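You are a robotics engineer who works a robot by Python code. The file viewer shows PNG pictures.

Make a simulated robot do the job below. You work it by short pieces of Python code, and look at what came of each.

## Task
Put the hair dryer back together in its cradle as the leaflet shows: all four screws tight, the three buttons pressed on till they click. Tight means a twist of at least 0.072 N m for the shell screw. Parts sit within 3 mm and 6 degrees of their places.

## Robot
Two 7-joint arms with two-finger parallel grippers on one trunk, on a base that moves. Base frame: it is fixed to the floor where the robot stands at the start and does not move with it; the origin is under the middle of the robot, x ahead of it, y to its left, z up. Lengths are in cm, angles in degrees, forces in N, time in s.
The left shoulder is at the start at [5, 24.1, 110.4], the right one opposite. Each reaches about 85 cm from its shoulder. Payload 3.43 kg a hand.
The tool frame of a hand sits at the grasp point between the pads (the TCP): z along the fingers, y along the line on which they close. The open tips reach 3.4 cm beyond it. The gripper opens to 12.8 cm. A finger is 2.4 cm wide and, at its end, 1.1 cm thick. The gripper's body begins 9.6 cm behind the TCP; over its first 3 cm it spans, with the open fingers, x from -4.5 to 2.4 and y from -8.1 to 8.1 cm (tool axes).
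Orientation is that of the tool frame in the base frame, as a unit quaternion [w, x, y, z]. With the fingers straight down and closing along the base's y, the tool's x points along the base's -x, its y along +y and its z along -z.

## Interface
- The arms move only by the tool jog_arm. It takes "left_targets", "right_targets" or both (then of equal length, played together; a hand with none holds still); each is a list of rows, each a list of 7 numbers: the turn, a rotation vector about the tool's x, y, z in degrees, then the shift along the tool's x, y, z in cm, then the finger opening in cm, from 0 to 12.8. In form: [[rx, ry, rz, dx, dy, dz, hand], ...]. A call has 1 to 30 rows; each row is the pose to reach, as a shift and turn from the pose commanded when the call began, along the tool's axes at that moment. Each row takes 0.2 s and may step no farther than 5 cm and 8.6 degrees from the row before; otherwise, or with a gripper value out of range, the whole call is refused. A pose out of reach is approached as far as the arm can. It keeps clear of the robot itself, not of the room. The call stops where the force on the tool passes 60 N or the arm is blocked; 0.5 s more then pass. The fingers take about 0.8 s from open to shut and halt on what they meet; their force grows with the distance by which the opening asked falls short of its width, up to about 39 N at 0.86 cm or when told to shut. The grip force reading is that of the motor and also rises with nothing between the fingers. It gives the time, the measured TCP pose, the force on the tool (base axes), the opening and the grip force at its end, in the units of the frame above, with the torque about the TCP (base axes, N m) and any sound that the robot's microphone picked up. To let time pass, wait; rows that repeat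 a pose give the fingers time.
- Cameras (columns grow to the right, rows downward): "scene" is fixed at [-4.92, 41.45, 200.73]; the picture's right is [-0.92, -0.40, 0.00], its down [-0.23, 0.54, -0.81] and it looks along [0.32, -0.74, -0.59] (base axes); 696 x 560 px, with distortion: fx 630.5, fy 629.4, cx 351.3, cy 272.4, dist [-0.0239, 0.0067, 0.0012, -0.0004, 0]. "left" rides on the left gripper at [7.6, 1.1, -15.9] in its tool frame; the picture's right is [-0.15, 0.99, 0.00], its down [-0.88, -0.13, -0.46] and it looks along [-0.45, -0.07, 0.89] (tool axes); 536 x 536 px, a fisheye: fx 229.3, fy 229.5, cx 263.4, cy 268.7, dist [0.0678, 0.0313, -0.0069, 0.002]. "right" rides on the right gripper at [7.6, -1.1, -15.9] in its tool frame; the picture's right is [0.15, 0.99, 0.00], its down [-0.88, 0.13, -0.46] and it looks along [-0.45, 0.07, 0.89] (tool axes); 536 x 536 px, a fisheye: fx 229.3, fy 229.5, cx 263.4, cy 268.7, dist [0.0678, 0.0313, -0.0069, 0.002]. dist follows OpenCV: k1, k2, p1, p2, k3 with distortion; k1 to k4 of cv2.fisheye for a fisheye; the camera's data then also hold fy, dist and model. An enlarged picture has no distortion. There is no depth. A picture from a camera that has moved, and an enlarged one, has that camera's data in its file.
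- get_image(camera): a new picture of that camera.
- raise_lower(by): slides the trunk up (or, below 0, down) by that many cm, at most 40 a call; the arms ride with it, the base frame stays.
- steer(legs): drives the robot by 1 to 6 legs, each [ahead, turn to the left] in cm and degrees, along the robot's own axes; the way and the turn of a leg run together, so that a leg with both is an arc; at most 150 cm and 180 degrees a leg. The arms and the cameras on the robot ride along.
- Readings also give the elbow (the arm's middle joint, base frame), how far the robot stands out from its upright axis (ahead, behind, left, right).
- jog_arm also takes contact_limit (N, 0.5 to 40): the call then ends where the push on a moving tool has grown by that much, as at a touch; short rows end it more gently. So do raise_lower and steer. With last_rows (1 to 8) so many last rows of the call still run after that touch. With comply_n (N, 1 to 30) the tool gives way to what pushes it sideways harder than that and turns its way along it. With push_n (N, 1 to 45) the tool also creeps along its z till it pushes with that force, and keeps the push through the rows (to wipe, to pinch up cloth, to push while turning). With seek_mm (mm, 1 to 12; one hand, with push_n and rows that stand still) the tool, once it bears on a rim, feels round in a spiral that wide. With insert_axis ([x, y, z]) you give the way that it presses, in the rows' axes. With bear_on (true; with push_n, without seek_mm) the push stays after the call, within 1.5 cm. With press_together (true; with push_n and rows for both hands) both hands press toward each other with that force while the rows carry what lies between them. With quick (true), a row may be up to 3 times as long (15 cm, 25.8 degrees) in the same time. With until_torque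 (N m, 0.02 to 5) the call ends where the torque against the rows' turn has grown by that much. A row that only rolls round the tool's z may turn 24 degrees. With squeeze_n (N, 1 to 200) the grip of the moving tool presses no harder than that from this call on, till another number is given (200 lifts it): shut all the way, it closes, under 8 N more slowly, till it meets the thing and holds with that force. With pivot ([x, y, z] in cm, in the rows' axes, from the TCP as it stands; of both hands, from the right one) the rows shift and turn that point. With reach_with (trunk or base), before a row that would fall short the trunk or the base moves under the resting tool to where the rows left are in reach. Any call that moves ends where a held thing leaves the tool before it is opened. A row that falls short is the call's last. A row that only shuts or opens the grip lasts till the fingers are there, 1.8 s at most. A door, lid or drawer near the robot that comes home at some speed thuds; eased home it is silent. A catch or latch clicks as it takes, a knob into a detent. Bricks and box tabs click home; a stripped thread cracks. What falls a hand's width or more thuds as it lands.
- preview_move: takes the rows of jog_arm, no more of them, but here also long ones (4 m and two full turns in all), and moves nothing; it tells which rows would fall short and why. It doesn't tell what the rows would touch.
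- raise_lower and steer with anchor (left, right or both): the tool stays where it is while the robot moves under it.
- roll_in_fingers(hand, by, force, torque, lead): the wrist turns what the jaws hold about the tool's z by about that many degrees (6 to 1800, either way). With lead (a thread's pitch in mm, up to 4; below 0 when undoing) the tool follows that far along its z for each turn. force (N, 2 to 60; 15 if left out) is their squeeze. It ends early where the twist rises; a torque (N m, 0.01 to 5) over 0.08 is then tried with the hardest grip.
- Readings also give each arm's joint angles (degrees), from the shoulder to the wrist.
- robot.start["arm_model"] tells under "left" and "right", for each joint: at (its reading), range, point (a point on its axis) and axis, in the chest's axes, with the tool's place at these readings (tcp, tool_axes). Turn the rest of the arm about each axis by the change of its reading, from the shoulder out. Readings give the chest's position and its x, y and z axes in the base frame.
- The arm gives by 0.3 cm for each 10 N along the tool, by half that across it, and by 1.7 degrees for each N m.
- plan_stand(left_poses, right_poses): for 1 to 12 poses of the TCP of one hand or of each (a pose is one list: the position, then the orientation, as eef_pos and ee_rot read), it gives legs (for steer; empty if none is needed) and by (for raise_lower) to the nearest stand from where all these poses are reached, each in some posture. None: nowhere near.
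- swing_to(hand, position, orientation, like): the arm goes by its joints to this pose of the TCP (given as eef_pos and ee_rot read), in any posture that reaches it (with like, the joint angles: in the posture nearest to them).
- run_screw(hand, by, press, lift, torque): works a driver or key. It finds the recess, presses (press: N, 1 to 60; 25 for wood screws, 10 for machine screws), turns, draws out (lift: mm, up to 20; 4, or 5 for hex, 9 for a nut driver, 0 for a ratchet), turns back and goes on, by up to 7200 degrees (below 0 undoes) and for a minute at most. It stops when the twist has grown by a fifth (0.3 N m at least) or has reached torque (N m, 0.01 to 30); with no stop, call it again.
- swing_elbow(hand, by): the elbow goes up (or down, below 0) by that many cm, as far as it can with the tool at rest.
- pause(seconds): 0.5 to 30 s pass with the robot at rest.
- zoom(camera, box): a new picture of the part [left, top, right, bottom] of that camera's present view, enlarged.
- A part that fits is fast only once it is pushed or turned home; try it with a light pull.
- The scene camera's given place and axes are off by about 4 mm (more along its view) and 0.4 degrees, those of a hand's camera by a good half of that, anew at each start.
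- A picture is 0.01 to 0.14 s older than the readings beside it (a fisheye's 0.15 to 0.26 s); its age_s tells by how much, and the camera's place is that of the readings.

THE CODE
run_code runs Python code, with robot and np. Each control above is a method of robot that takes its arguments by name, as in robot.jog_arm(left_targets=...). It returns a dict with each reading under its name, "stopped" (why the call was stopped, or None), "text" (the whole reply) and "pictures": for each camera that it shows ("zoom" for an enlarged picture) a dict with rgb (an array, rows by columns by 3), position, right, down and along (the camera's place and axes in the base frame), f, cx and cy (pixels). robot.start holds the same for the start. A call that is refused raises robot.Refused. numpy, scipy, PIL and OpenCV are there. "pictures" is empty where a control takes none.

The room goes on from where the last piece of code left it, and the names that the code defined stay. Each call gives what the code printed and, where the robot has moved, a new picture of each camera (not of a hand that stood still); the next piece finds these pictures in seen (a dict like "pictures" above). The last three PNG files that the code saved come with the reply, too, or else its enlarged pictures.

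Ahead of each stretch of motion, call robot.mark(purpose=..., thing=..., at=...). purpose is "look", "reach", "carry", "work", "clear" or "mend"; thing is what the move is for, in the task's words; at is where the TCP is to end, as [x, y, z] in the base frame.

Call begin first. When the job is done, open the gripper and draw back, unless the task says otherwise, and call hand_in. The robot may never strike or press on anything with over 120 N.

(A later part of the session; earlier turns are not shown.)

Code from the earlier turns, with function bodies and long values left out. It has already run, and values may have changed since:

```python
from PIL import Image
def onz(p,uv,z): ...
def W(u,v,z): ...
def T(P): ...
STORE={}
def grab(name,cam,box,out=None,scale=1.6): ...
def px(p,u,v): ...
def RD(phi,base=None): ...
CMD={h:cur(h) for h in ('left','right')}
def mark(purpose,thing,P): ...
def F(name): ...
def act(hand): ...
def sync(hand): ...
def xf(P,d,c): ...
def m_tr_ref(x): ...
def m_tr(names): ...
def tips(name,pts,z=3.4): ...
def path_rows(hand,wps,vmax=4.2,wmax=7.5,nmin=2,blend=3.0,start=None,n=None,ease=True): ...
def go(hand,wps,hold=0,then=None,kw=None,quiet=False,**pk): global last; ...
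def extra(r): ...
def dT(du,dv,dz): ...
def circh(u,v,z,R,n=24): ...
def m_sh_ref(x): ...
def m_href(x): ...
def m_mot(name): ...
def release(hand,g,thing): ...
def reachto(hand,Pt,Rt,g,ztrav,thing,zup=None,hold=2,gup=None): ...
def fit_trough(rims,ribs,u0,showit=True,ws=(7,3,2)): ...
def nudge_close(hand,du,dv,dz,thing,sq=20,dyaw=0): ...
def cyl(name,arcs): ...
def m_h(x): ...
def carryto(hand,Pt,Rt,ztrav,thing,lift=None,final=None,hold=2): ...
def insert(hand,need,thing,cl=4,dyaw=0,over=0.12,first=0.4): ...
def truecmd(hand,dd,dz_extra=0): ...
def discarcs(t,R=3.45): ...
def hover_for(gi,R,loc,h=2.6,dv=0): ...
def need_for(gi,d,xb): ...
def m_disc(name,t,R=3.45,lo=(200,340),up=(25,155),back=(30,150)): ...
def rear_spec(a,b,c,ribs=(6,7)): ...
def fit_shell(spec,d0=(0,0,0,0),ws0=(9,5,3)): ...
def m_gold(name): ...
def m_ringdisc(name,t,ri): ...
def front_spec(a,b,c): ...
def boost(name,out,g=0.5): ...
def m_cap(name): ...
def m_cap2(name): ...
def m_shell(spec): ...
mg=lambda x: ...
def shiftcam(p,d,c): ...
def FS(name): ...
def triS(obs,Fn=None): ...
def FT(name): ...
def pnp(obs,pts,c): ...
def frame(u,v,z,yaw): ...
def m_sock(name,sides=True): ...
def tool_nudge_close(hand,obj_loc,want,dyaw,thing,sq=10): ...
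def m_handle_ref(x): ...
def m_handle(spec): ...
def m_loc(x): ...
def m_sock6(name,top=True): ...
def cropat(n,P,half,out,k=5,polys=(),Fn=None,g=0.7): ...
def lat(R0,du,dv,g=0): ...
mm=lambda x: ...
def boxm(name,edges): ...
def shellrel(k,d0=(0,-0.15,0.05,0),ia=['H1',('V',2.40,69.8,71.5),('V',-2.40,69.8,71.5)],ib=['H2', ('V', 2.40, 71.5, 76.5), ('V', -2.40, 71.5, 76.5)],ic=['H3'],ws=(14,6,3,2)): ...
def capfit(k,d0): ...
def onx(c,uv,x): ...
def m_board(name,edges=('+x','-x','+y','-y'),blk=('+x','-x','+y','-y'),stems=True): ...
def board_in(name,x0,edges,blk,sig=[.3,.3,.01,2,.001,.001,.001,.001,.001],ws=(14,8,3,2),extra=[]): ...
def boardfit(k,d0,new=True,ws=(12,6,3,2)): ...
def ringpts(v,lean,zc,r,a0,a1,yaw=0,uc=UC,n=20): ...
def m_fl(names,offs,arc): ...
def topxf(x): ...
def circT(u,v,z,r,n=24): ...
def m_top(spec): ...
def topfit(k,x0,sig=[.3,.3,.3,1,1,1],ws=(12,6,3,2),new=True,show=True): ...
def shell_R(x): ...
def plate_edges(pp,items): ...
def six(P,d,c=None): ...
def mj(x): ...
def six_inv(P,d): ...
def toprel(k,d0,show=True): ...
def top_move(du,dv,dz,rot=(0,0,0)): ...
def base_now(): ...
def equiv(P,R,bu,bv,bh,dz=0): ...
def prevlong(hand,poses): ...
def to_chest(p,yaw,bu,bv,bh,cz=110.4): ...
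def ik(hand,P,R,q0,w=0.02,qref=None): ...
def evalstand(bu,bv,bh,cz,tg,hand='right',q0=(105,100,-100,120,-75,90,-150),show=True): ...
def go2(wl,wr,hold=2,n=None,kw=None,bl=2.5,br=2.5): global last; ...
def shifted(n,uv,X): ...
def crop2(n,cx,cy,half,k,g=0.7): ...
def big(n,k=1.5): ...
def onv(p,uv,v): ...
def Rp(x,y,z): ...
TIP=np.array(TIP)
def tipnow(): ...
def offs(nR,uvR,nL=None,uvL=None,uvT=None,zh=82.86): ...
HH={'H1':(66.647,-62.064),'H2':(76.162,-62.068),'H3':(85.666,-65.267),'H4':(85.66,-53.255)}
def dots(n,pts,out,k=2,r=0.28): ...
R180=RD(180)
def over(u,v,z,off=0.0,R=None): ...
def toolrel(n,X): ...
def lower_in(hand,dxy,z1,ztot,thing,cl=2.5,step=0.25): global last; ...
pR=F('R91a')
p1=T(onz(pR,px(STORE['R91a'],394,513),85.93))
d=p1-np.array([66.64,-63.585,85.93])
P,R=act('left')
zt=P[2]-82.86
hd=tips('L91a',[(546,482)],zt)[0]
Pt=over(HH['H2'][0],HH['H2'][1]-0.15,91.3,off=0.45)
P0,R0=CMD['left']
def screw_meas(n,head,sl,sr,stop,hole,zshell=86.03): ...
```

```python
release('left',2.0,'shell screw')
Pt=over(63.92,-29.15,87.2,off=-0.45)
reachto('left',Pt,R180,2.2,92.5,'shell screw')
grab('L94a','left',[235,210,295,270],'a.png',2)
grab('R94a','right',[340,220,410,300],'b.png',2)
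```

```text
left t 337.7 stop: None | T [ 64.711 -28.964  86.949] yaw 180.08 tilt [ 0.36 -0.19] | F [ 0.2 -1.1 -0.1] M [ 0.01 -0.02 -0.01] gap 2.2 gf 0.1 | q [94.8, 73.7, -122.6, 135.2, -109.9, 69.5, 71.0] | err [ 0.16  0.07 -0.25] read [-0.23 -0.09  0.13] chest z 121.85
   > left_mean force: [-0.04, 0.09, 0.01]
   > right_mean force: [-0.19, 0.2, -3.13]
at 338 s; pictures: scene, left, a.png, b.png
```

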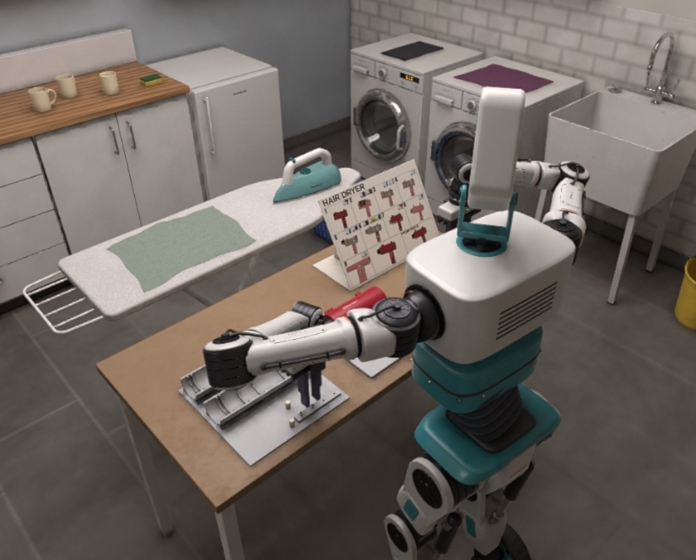

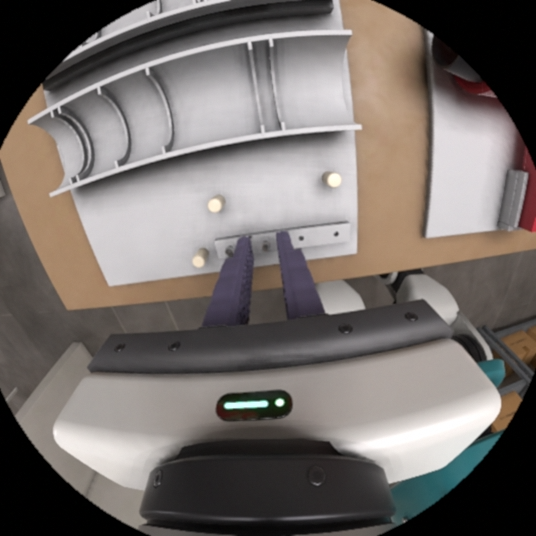

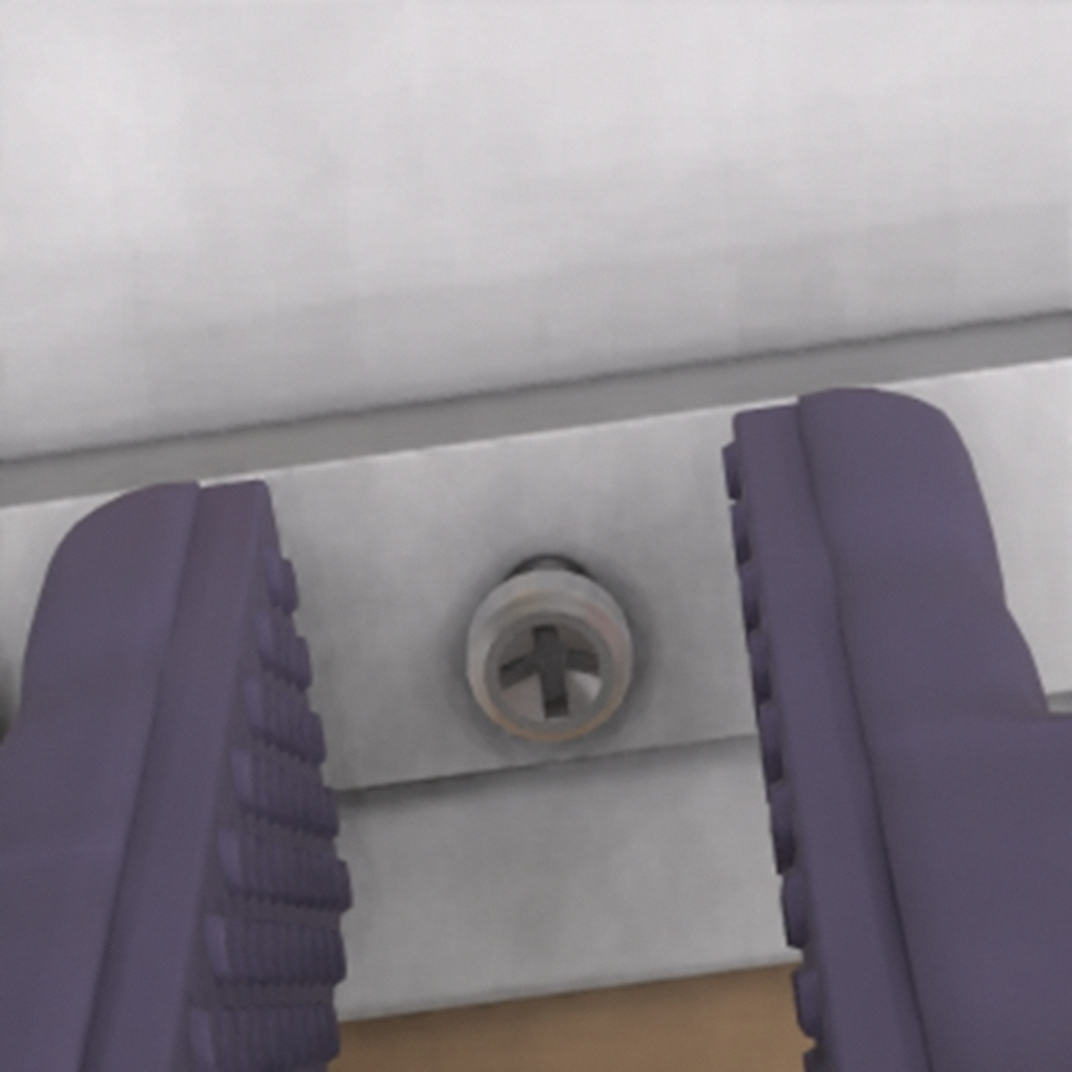

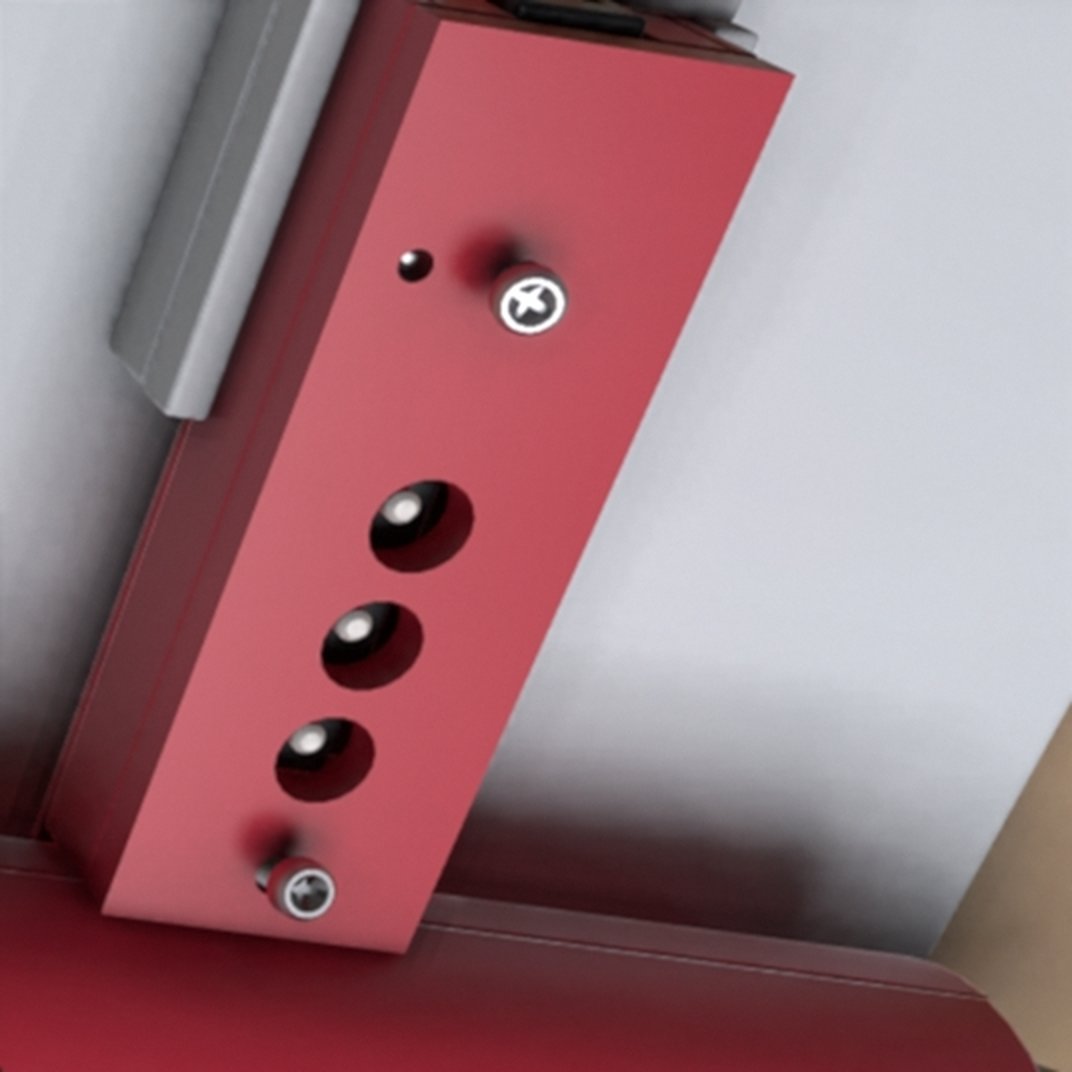

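```python
hd=tips('L94a',[(549,672)],4.2)[0]; print(hd)
tool_nudge_close('left',hd,(-0.63,0.14,2.68),0.0,'shell screw',sq=18)
sync('left')
Pt=over(HH['H3'][0],HH['H3'][1]-0.25,91.3,off=-0.45)
P0,R0=CMD['left']; mark('carry','shell screw',Pt)
go('left',[(P0+dT(0,0,1.6),R0,0,1.8),(P0+dT(1,-1.5,9.5),R0,0),(Pt+dT(0,0,5.0),R180,0),(Pt+dT(0,0,1.5),R180,0,3.0),(Pt,R180,0,1.5)],hold=2,blend=2.0)
grab('L95a','left',[235,210,295,270],'a.png',2)
```

```text
[-0.631  0.161  4.2  ]
left t 340.5 stop: None | T [ 64.627 -29.022  85.612] yaw 180.08 tilt [ 0.21 -0.02] | F [ 0.1 -0.8  0.5] M [-0.03 -0.   -0.02] gap 0.79 gf 29.6 | q [92.5, 72.3, -123.2, 133.7, -112.0, 67.6, 71.9] | err [-0.09 -0.03  0.18] read [-0.14  0.04  0.16] chest z 121.85
   > left_mean force: [0.16, -0.11, 0.14]
   > right_mean force: [-0.01, -0.25, -3.3]
left t 344.4 stop: None | T [ 86.284 -65.466  91.484] yaw 180.23 tilt [ 0.19 -0.02] | F [-0.7  0.3 -0.1] M [0.04 0.02 0.  ] gap 0.78 gf 28.6 | q [88.3, -8.7, -103.6, 45.2, -81.9, 79.2, 59.7] | err [-0.01 -0.07  0.18] read [-0.03 -0.03 -0.05] chest z 121.63
   > left_mean force: [0.16, 0.01, -0.3]
   > right_mean force: [-0.02, 0.35, -2.92]
at 344 s; pictures: scene, left, a.png
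```

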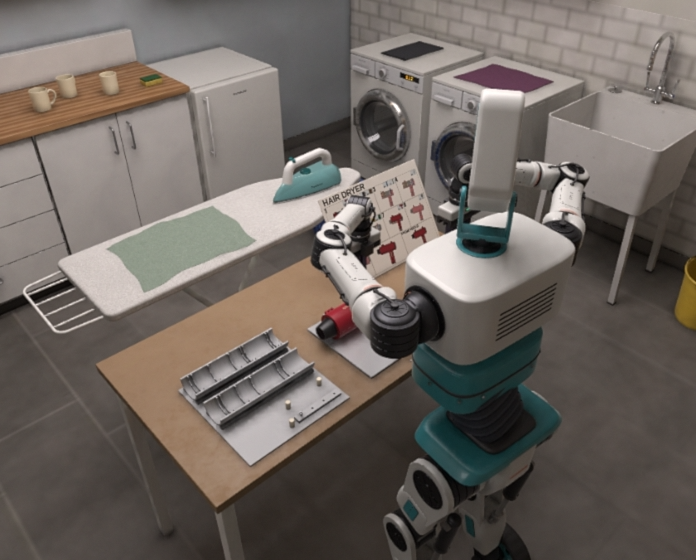

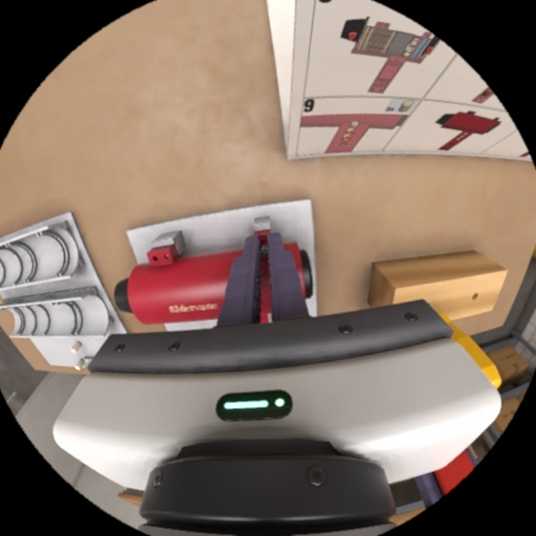

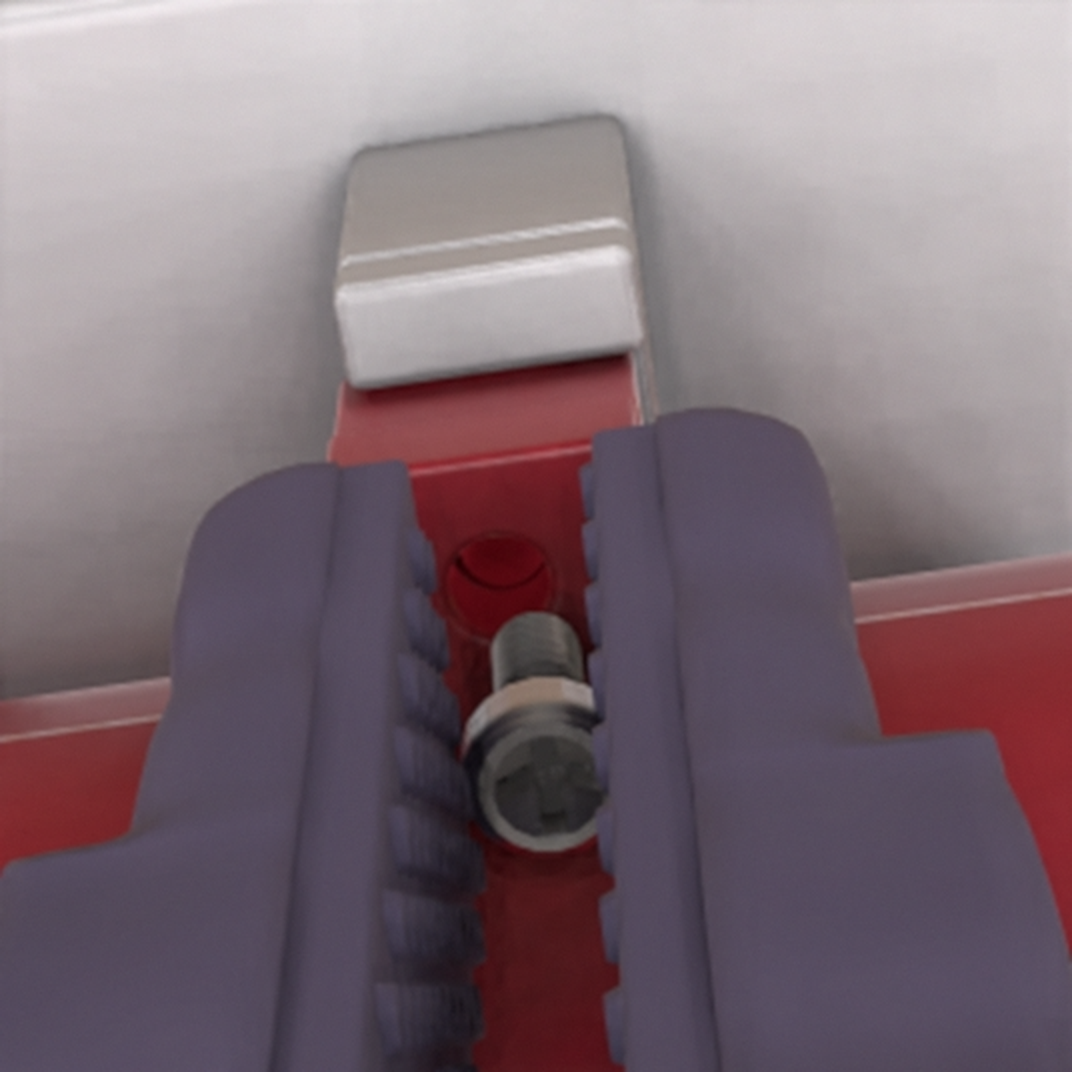

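```python
need,gap=screw_meas('L95a',(547,787),(491,660),(583,660),(537,613),(501,586))
Image.fromarray(crop2('L95a',525,680,95,6)).save('a.png')
```

```text
head [-0.651  0.139  2.68 ] shank [-0.68   0.086] hole [-0.565 -0.1    5.454] need [ 0.116 -0.186] gap 0.7
at 344 s; pictures: a.png
```

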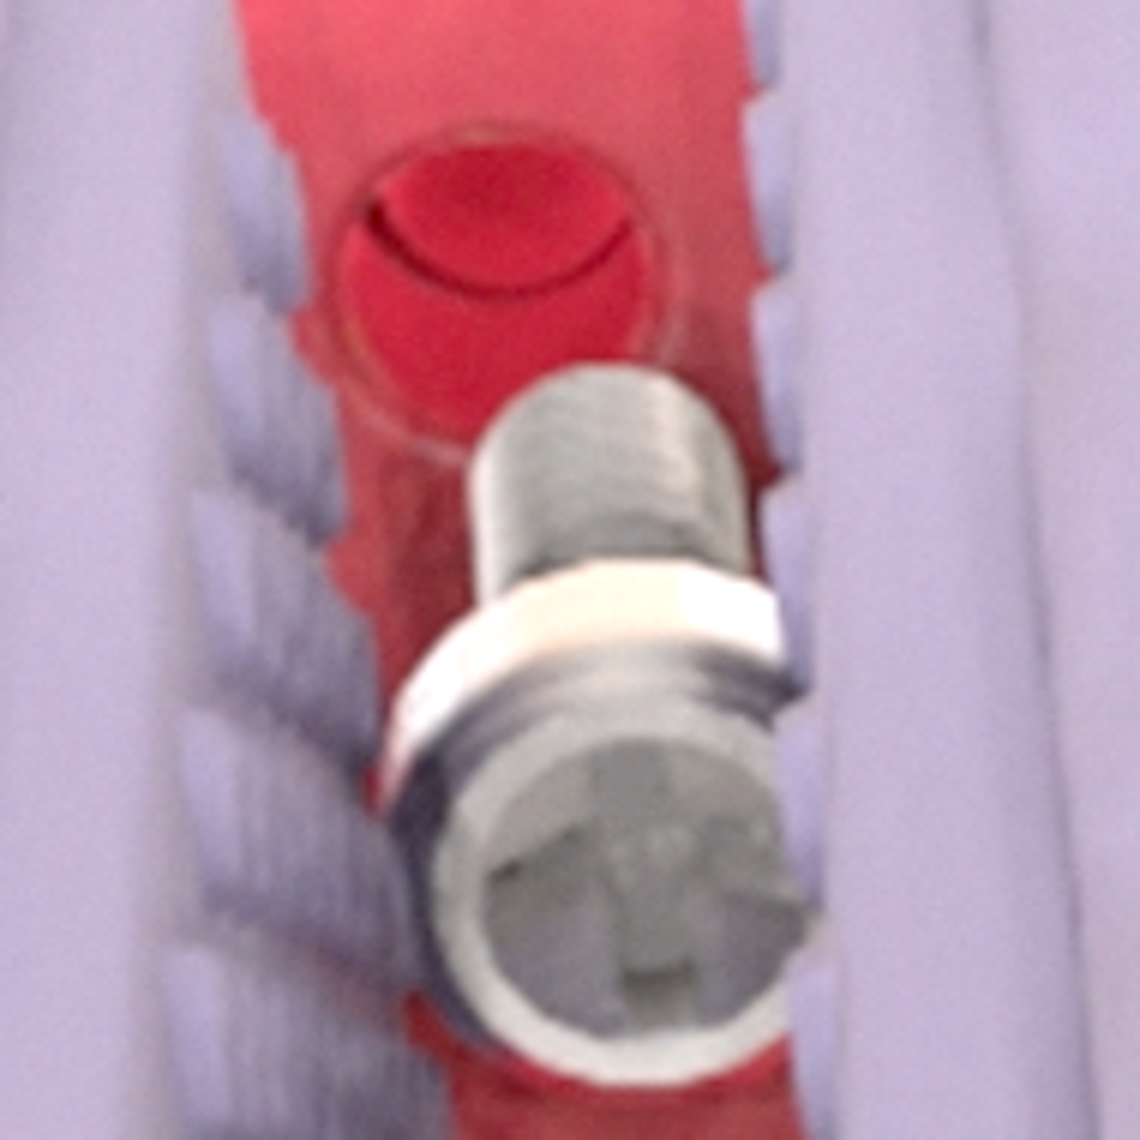

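```python
lower_in('left',(0.10,-0.16),0.3,1.95,'shell screw')
grab('L96a','left',[235,210,295,270],'a.png',2)
```

```text
left t 346.7 stop: stopped in row 9 (left hand): the force on the tool changed by as much as was asked; the commanded pose now lies on the row's line, as far along as the tool got | T [ 86.428 -65.22   89.729] yaw 180.18 tilt [0.16 0.01] | F [-0.6 -0.1  1.3] M [0.01 0.05 0.03] gap 0.78 gf 28.8 | q [86.4, -9.1, -104.3, 43.8, -82.6, 77.8, 58.9] | err [0. 0. 0.] read [-0.23 -0.08 -0.11] chest z 121.63
   > stopped in row 9 (left hand): the force on the tool changed by as much as was asked; the commanded pose now lies on the row's line, as far along as the tool got
went (tool) [ 0.14 -0.25  1.76]
at 347 s; pictures: scene, left, a.png
```

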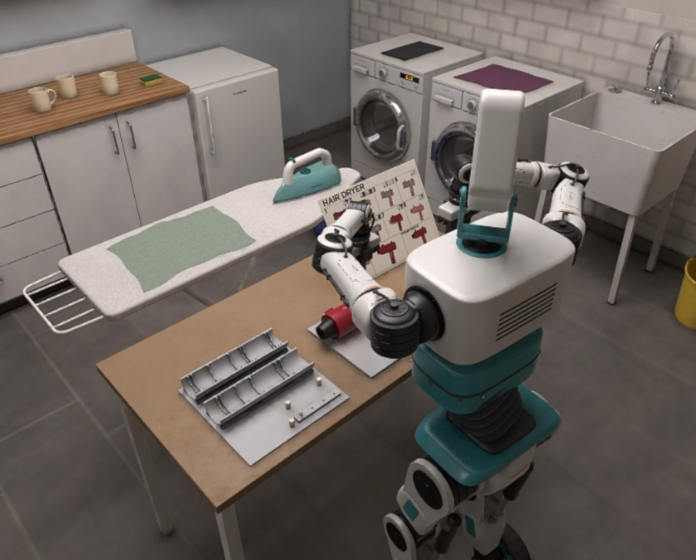

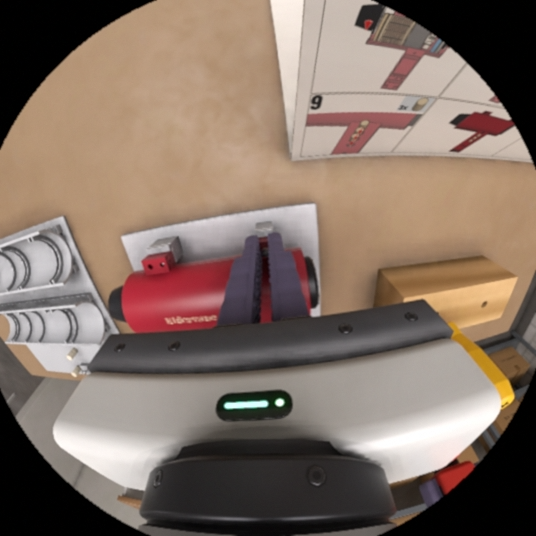

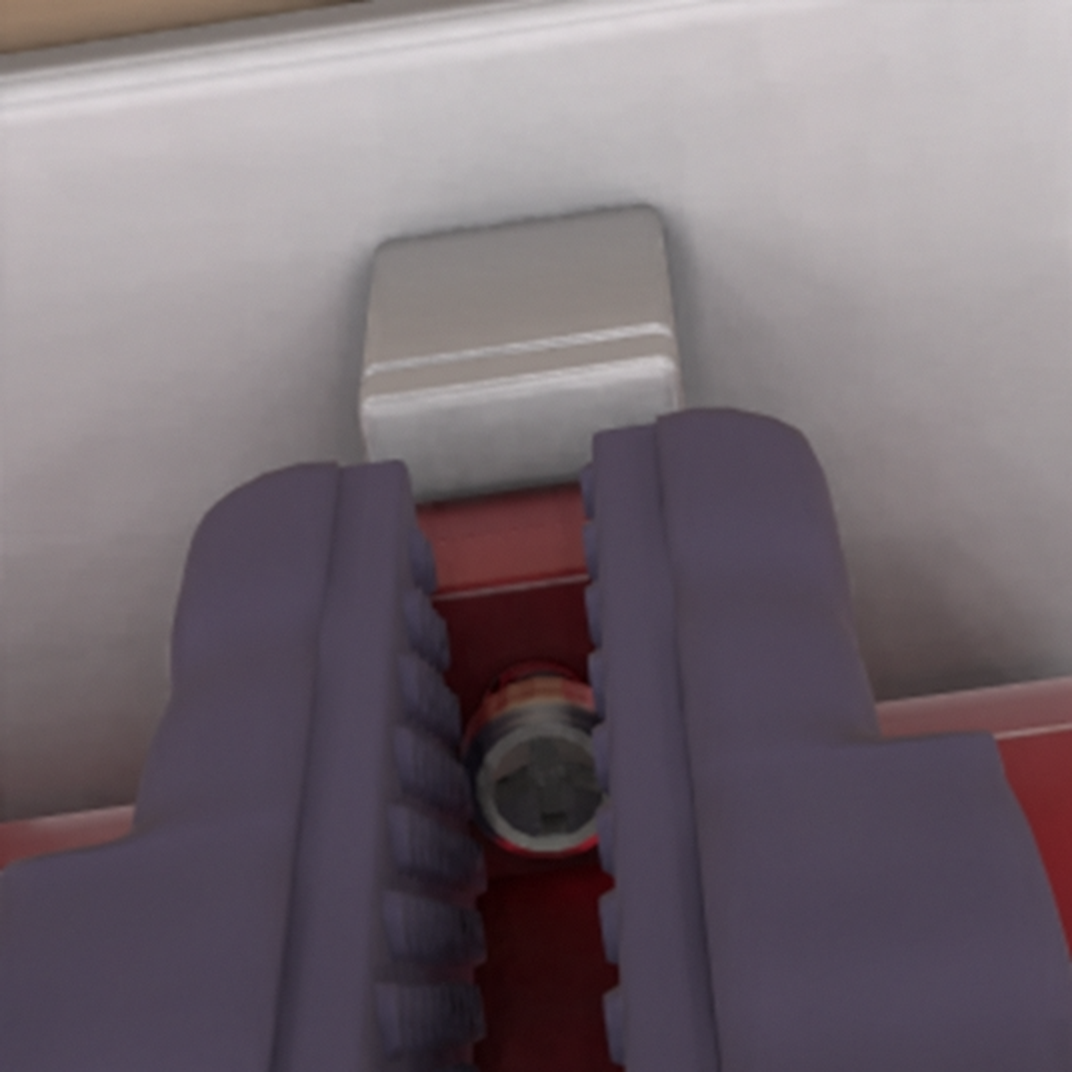

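```python
release('left',1.7,'shell screw')
Pt=over(63.9,-25.6,87.3,off=-0.45)
reachto('left',Pt,R180,1.7,94.5,'shell screw')
grab('L97a','left',[205,200,305,300],'a.png',2)
```

```text
left t 351.4 stop: None | T [ 64.622 -25.523  87.393] yaw 179.54 tilt [0.06 0.02] | F [ 0.9 -0.1 -1. ] M [ 0.02 -0.    0.02] gap 1.69 gf 0.2 | q [91.8, 81.8, -117.6, 134.3, -108.5, 71.6, 61.2] | err [ 0.09 -0.04  0.09] read [ 0.01 -0.05 -0.33] chest z 121.64
   > left_mean force: [0.24, 0.26, 0.1]
   > right_mean force: [0.31, 0.06, -3.04]
at 351 s; pictures: scene, left, a.png
```

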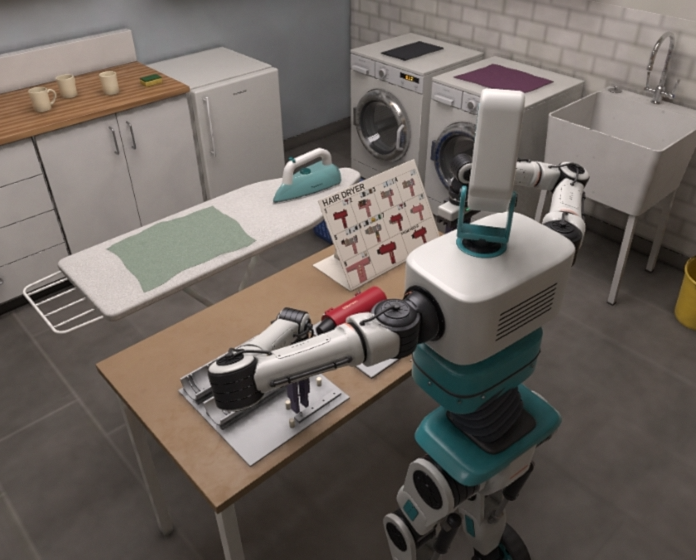

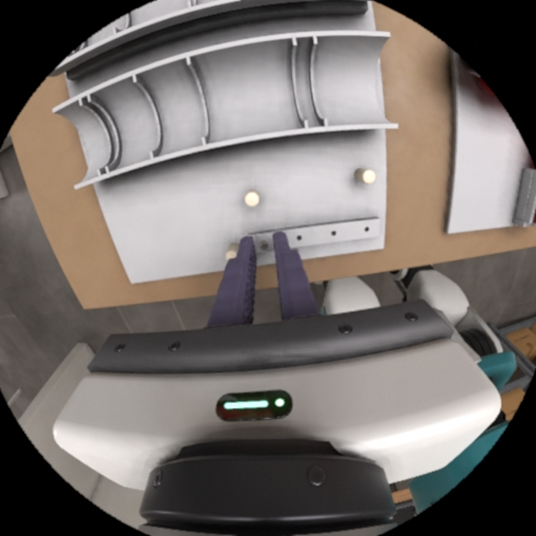

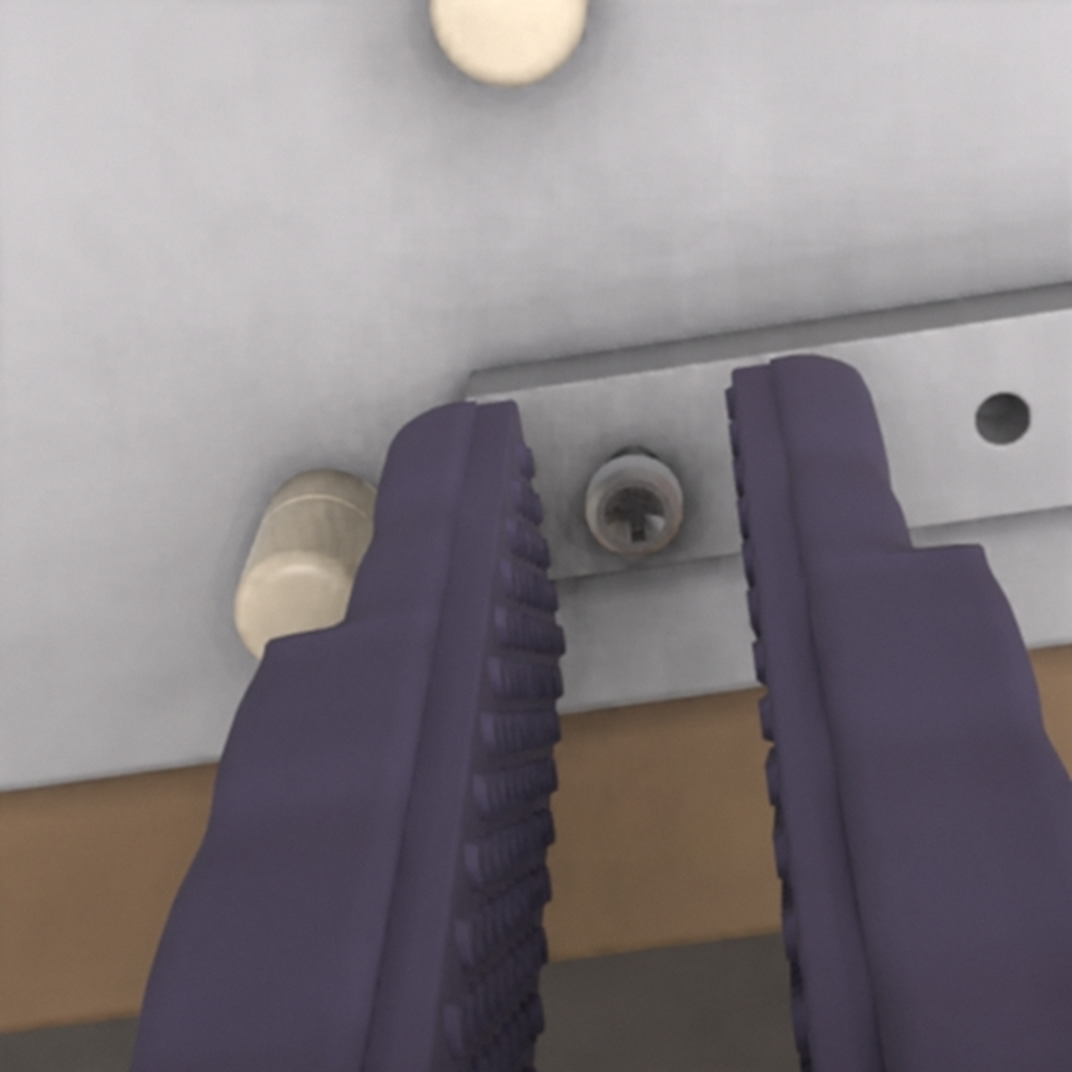

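```python
zt=4.4
hd=tips('L97a',[(635,513)],zt)[0]; print(hd,'button',tips('L97a',[(302,615),(236,605)],zt-0.27))
print('finger outer',tips('L97a',[(388,460)],3.2),tips('L97a',[(360,565)],2.3),tips('L97a',[(345,622)],1.6))
```

```text
[-0.637 -0.009  4.4  ] button [[-1.09  -3.245  4.13 ]
 [-0.898 -3.837  4.13 ]]
finger outer [[ 0.64 -1.99  3.2 ]] [[ 0.067 -2.26   2.3  ]] [[-0.134 -2.352  1.6  ]]
at 351 s; pictures: none, as the robot has not moved
```

```python
tool_nudge_close('left',hd,(-0.63,0.09,2.68),0.0,'shell screw',sq=18)
sync('left')
Pt=over(HH['H4'][0]+0.05,HH['H4'][1]-0.12,91.3,off=-0.45)
P0,R0=CMD['left']; mark('carry','shell screw',Pt)
go('left',[(P0+dT(0,0,1.6),R0,0,1.8),(P0+dT(1,-1.5,9.5),R0,0),(Pt+dT(0,0,5.0),R180,0),(Pt+dT(0,0,1.5),R180,0,3.0),(Pt,R180,0,1.5)],hold=2,blend=2.0)
grab('L98a','left',[235,210,295,270],'a.png',2)
grab('L98b','left',[340,190,420,270],'b.png',2)
```

```text
left t 353.6 stop: None | T [ 64.775 -25.342  85.628] yaw 179.68 tilt [-0.06 -0.03] | F [-0.8 -0.  -0.2] M [-0.01 -0.01  0.01] gap 0.81 gf 20.1 | q [93.2, 80.3, -123.0, 132.5, -110.6, 68.2, 61.9] | err [ 0.16  0.08 -0.04] read [-0.25 -0.03 -0.13] chest z 121.76
   > left_mean force: [-0.05, 0.01, 0.03]
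   > right_mean force: [-0.08, -0.06, -3.13]
left t 357.1 stop: None | T [ 86.384 -53.37   91.156] yaw 180.22 tilt [-0.29 -0.14] | F [-0.3  0.6 -0.8] M [-0.    0.01  0.  ] gap 0.81 gf 20.1 | q [91.8, 14.7, -105.9, 71.6, -83.0, 75.9, 62.1] | err [ 0.04 -0.11 -0.14] read [-0.15  0.15  0.07] chest z 121.45
   > left_mean force: [-0.17, 0.77, -0.42]
   > right_mean force: [0.18, -0.28, -3.17]
at 357 s; pictures: scene, left, a.png, b.png
```

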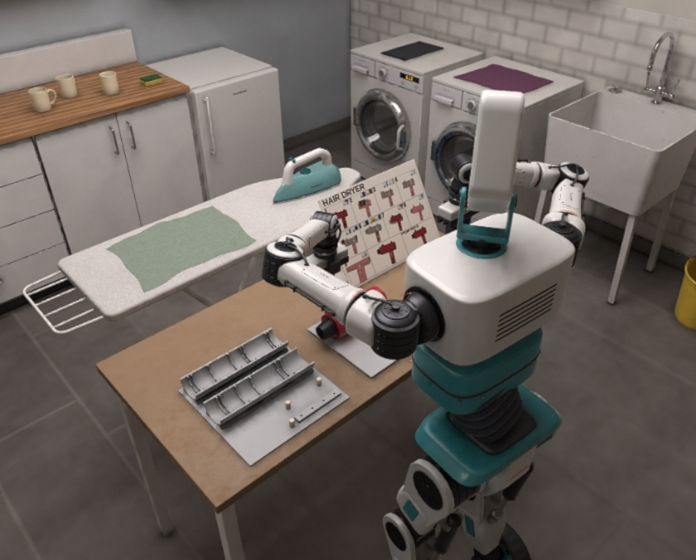

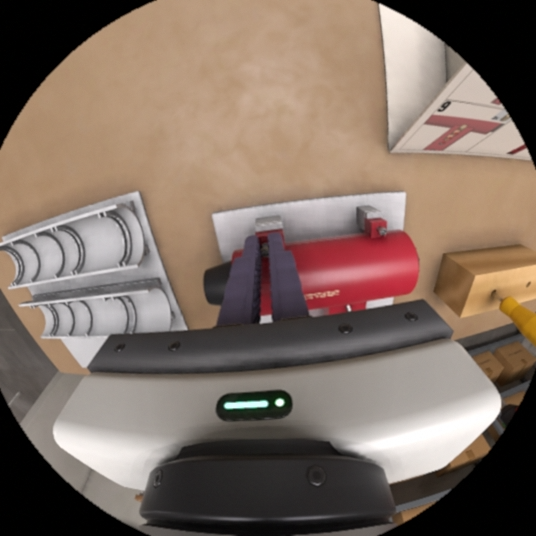

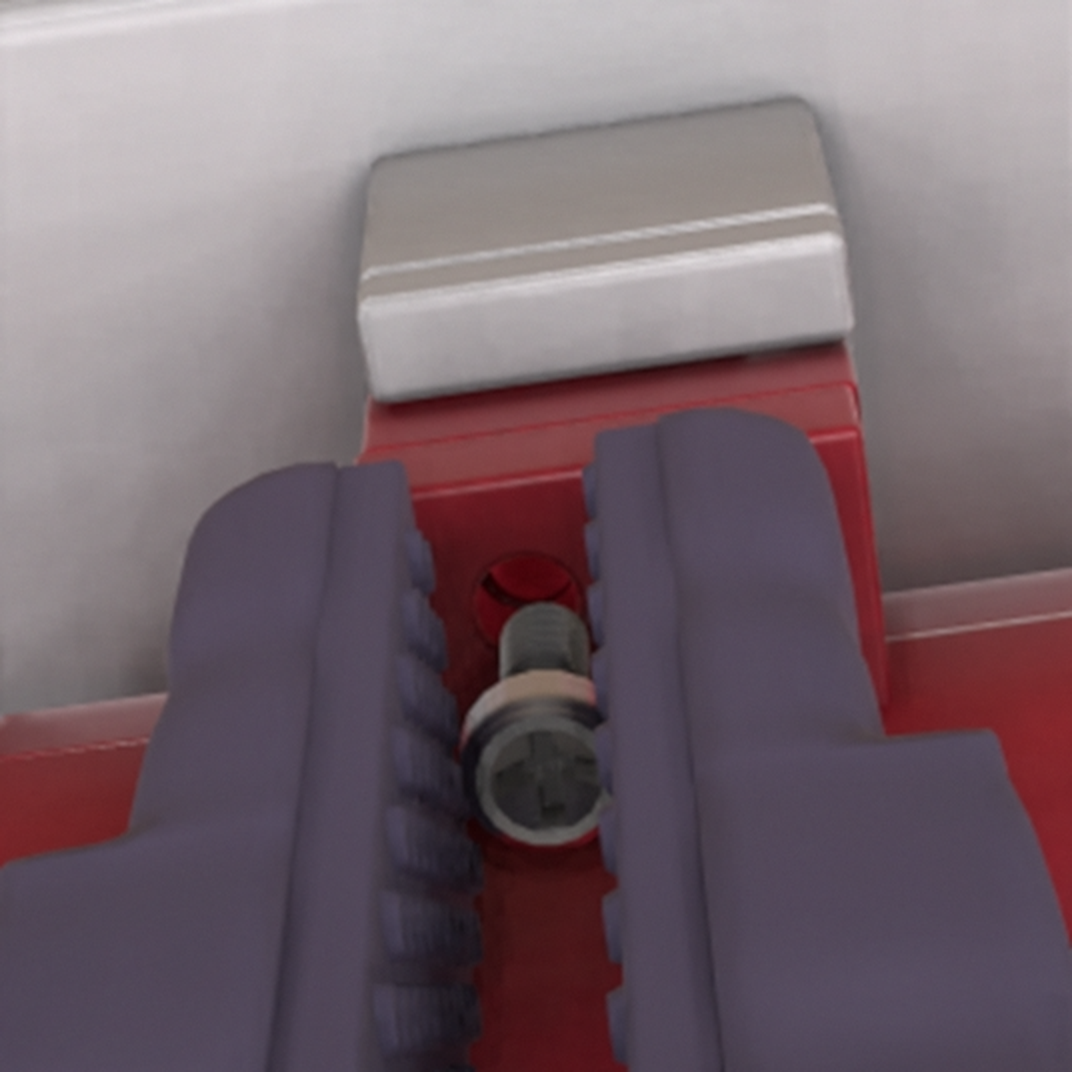

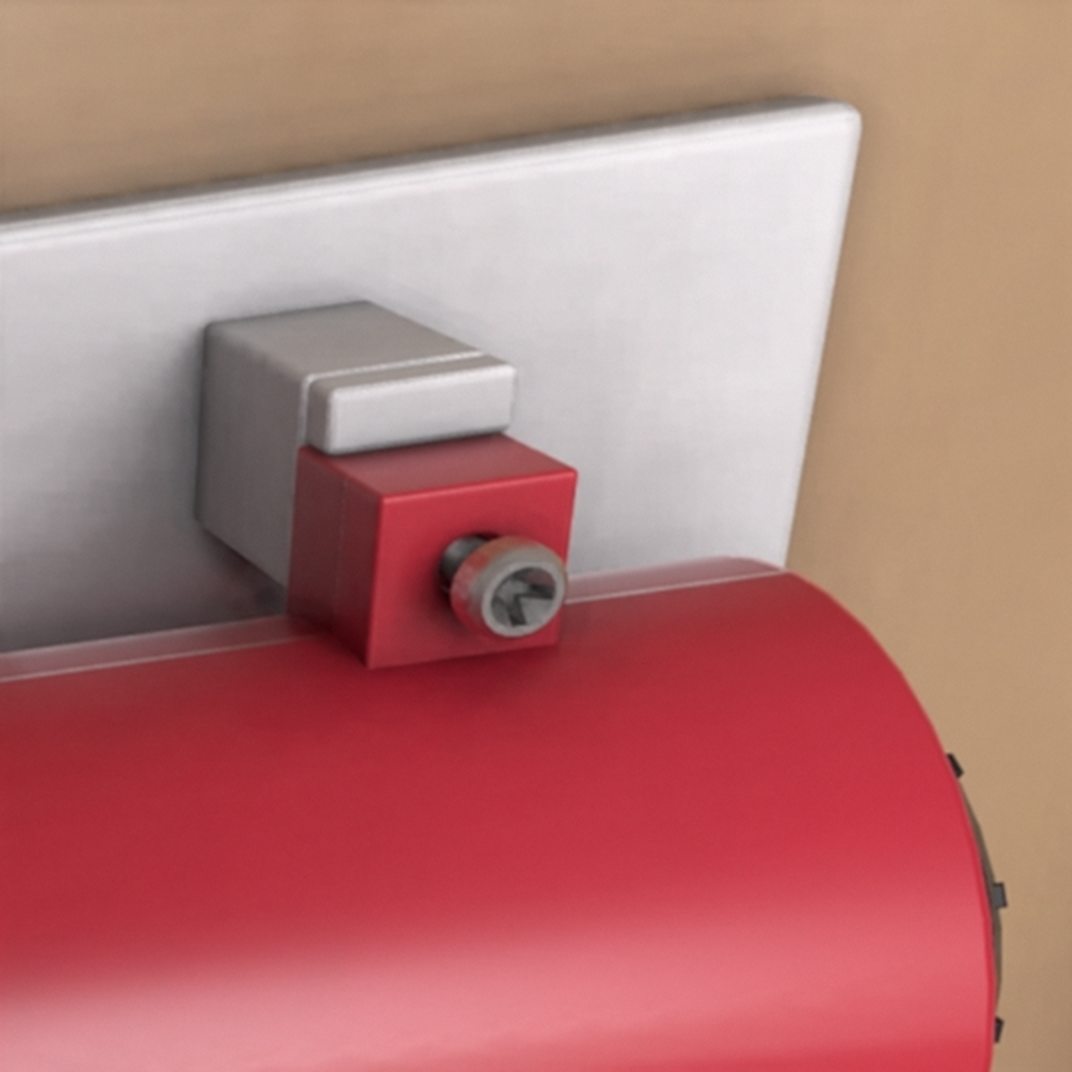

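```python
need,gap=screw_meas('L98a',(544,780),(499,650),(590,650),(545,602),(529,606))
lower_in('left',(0.8*need[0]+0.02,0.8*need[1]),0.2,gap+1.3,'shell screw')
grab('L99a','left',[235,210,295,270],'a.png',2)
```

```text
head [-0.61   0.129  2.68 ] shank [-0.623  0.136] hole [-0.585  0.059  5.126] need [ 0.038 -0.077] gap 0.38
left t 359.3 stop: stopped in row 8 (left hand): the force on the tool changed by as much as was asked; the commanded pose now lies on the row's line, as far along as the tool got | T [ 86.285 -53.19   89.856] yaw 180.12 tilt [-0.2  -0.05] | F [ 0.2 -0.   0.6] M [ 0.01  0.   -0.01] gap 0.81 gf 19.7 | q [90.6, 14.7, -106.5, 71.3, -83.8, 74.8, 62.1] | err [0. 0. 0.] read [-0.16 -0.05 -0.04] chest z 121.44
   > stopped in row 8 (left hand): the force on the tool changed by as much as was asked; the commanded pose now lies on the row's line, as far along as the tool got
went (tool) [-0.09 -0.18  1.3 ]
at 359 s; pictures: scene, left, a.png
```

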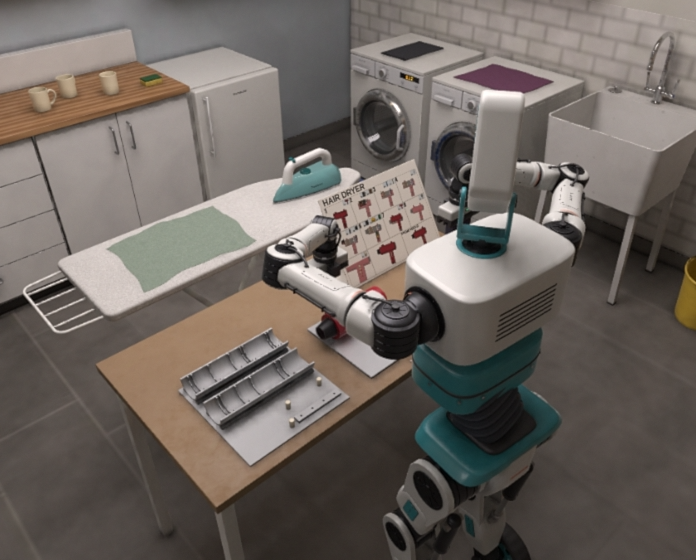

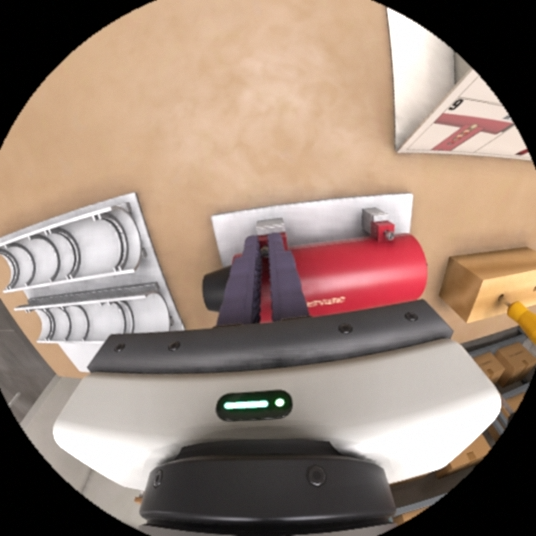

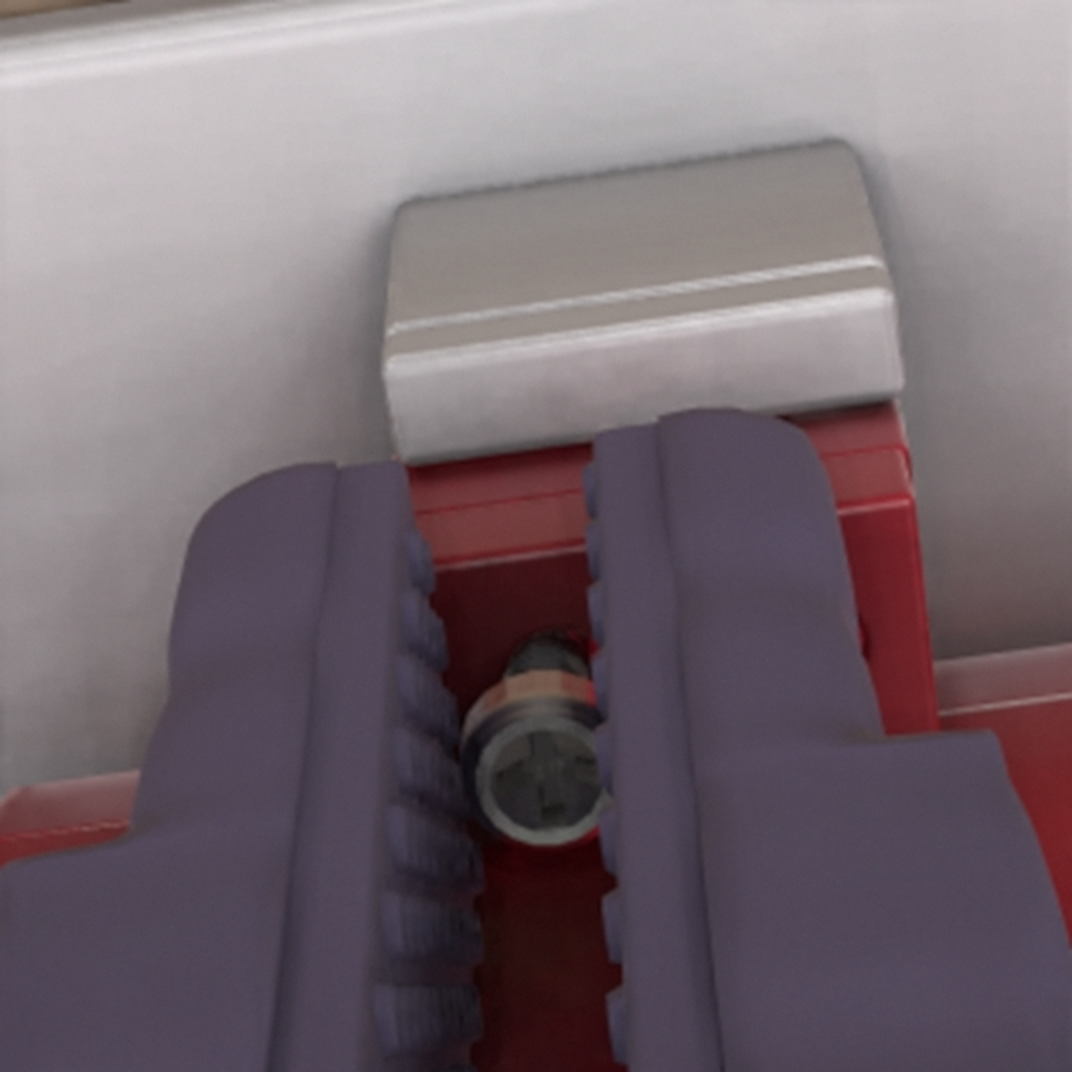

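```python
release('left',2.4,'shell screw')
P0,R0=CMD['left']
R_0=RD(0)
def tipover(u,v,z,R=None):
    R=R_0 if R is None else R
    return W(u,v,z)-R@TIP
Pr=tipover(66.6,-62.4,88.2)
mark('reach','shell screw',Pr)
wl=[(P0+dT(0,0,2),R0,2.4,2.0),(P0+dT(0,1,6),R0,2.4),(W(76,-27,96.5),R180,2.6)]
wr=[(Pr+dT(0,-1.5,2.0),R_0,0),(Pr,R_0,0,1.5)]
go2(wl,wr)
print('tip',T(tipnow()))
grab('R100t','right',[235,190,300,255],'a.png',2)
grab('L100z','left',[420,190,520,310],'b.png',2)
```

```text
left t 363.1 stop: None | T [ 76.003 -26.898  96.594] yaw 180.25 tilt [ 0.11 -0.09] | F [-0.   0.3 -0.3] M [ 0.03 -0.01  0.01] gap 2.66 gf 0.1 | q [104.2, 68.0, -109.4, 114.9, -87.8, 82.0, 52.2] | err [0.   0.1  0.09] read [-0.04 -0.06 -0.09] chest z 121.54
right t 363.1 stop: None | T [ 66.509 -62.326 103.136] yaw 0.16 tilt [0.1  0.15] | F [ 0.4 -0.5 -2.5] M [0.01 0.03 0.02] gap 4.18 gf 36.7 | q [91.5, 21.8, -81.9, 114.9, 94.9, -97.1, 87.2] | err [-0.02  0.08  0.22] read [-0.05  0.01 -0.2 ] chest z 121.54
   > left_mean force: [0.22, 0.42, 0.09]
   > right_mean force: [0.34, -0.07, -3.3]
tip [ 66.608 -62.286  88.416]
at 363 s; pictures: scene, right, left, a.png, b.png
```

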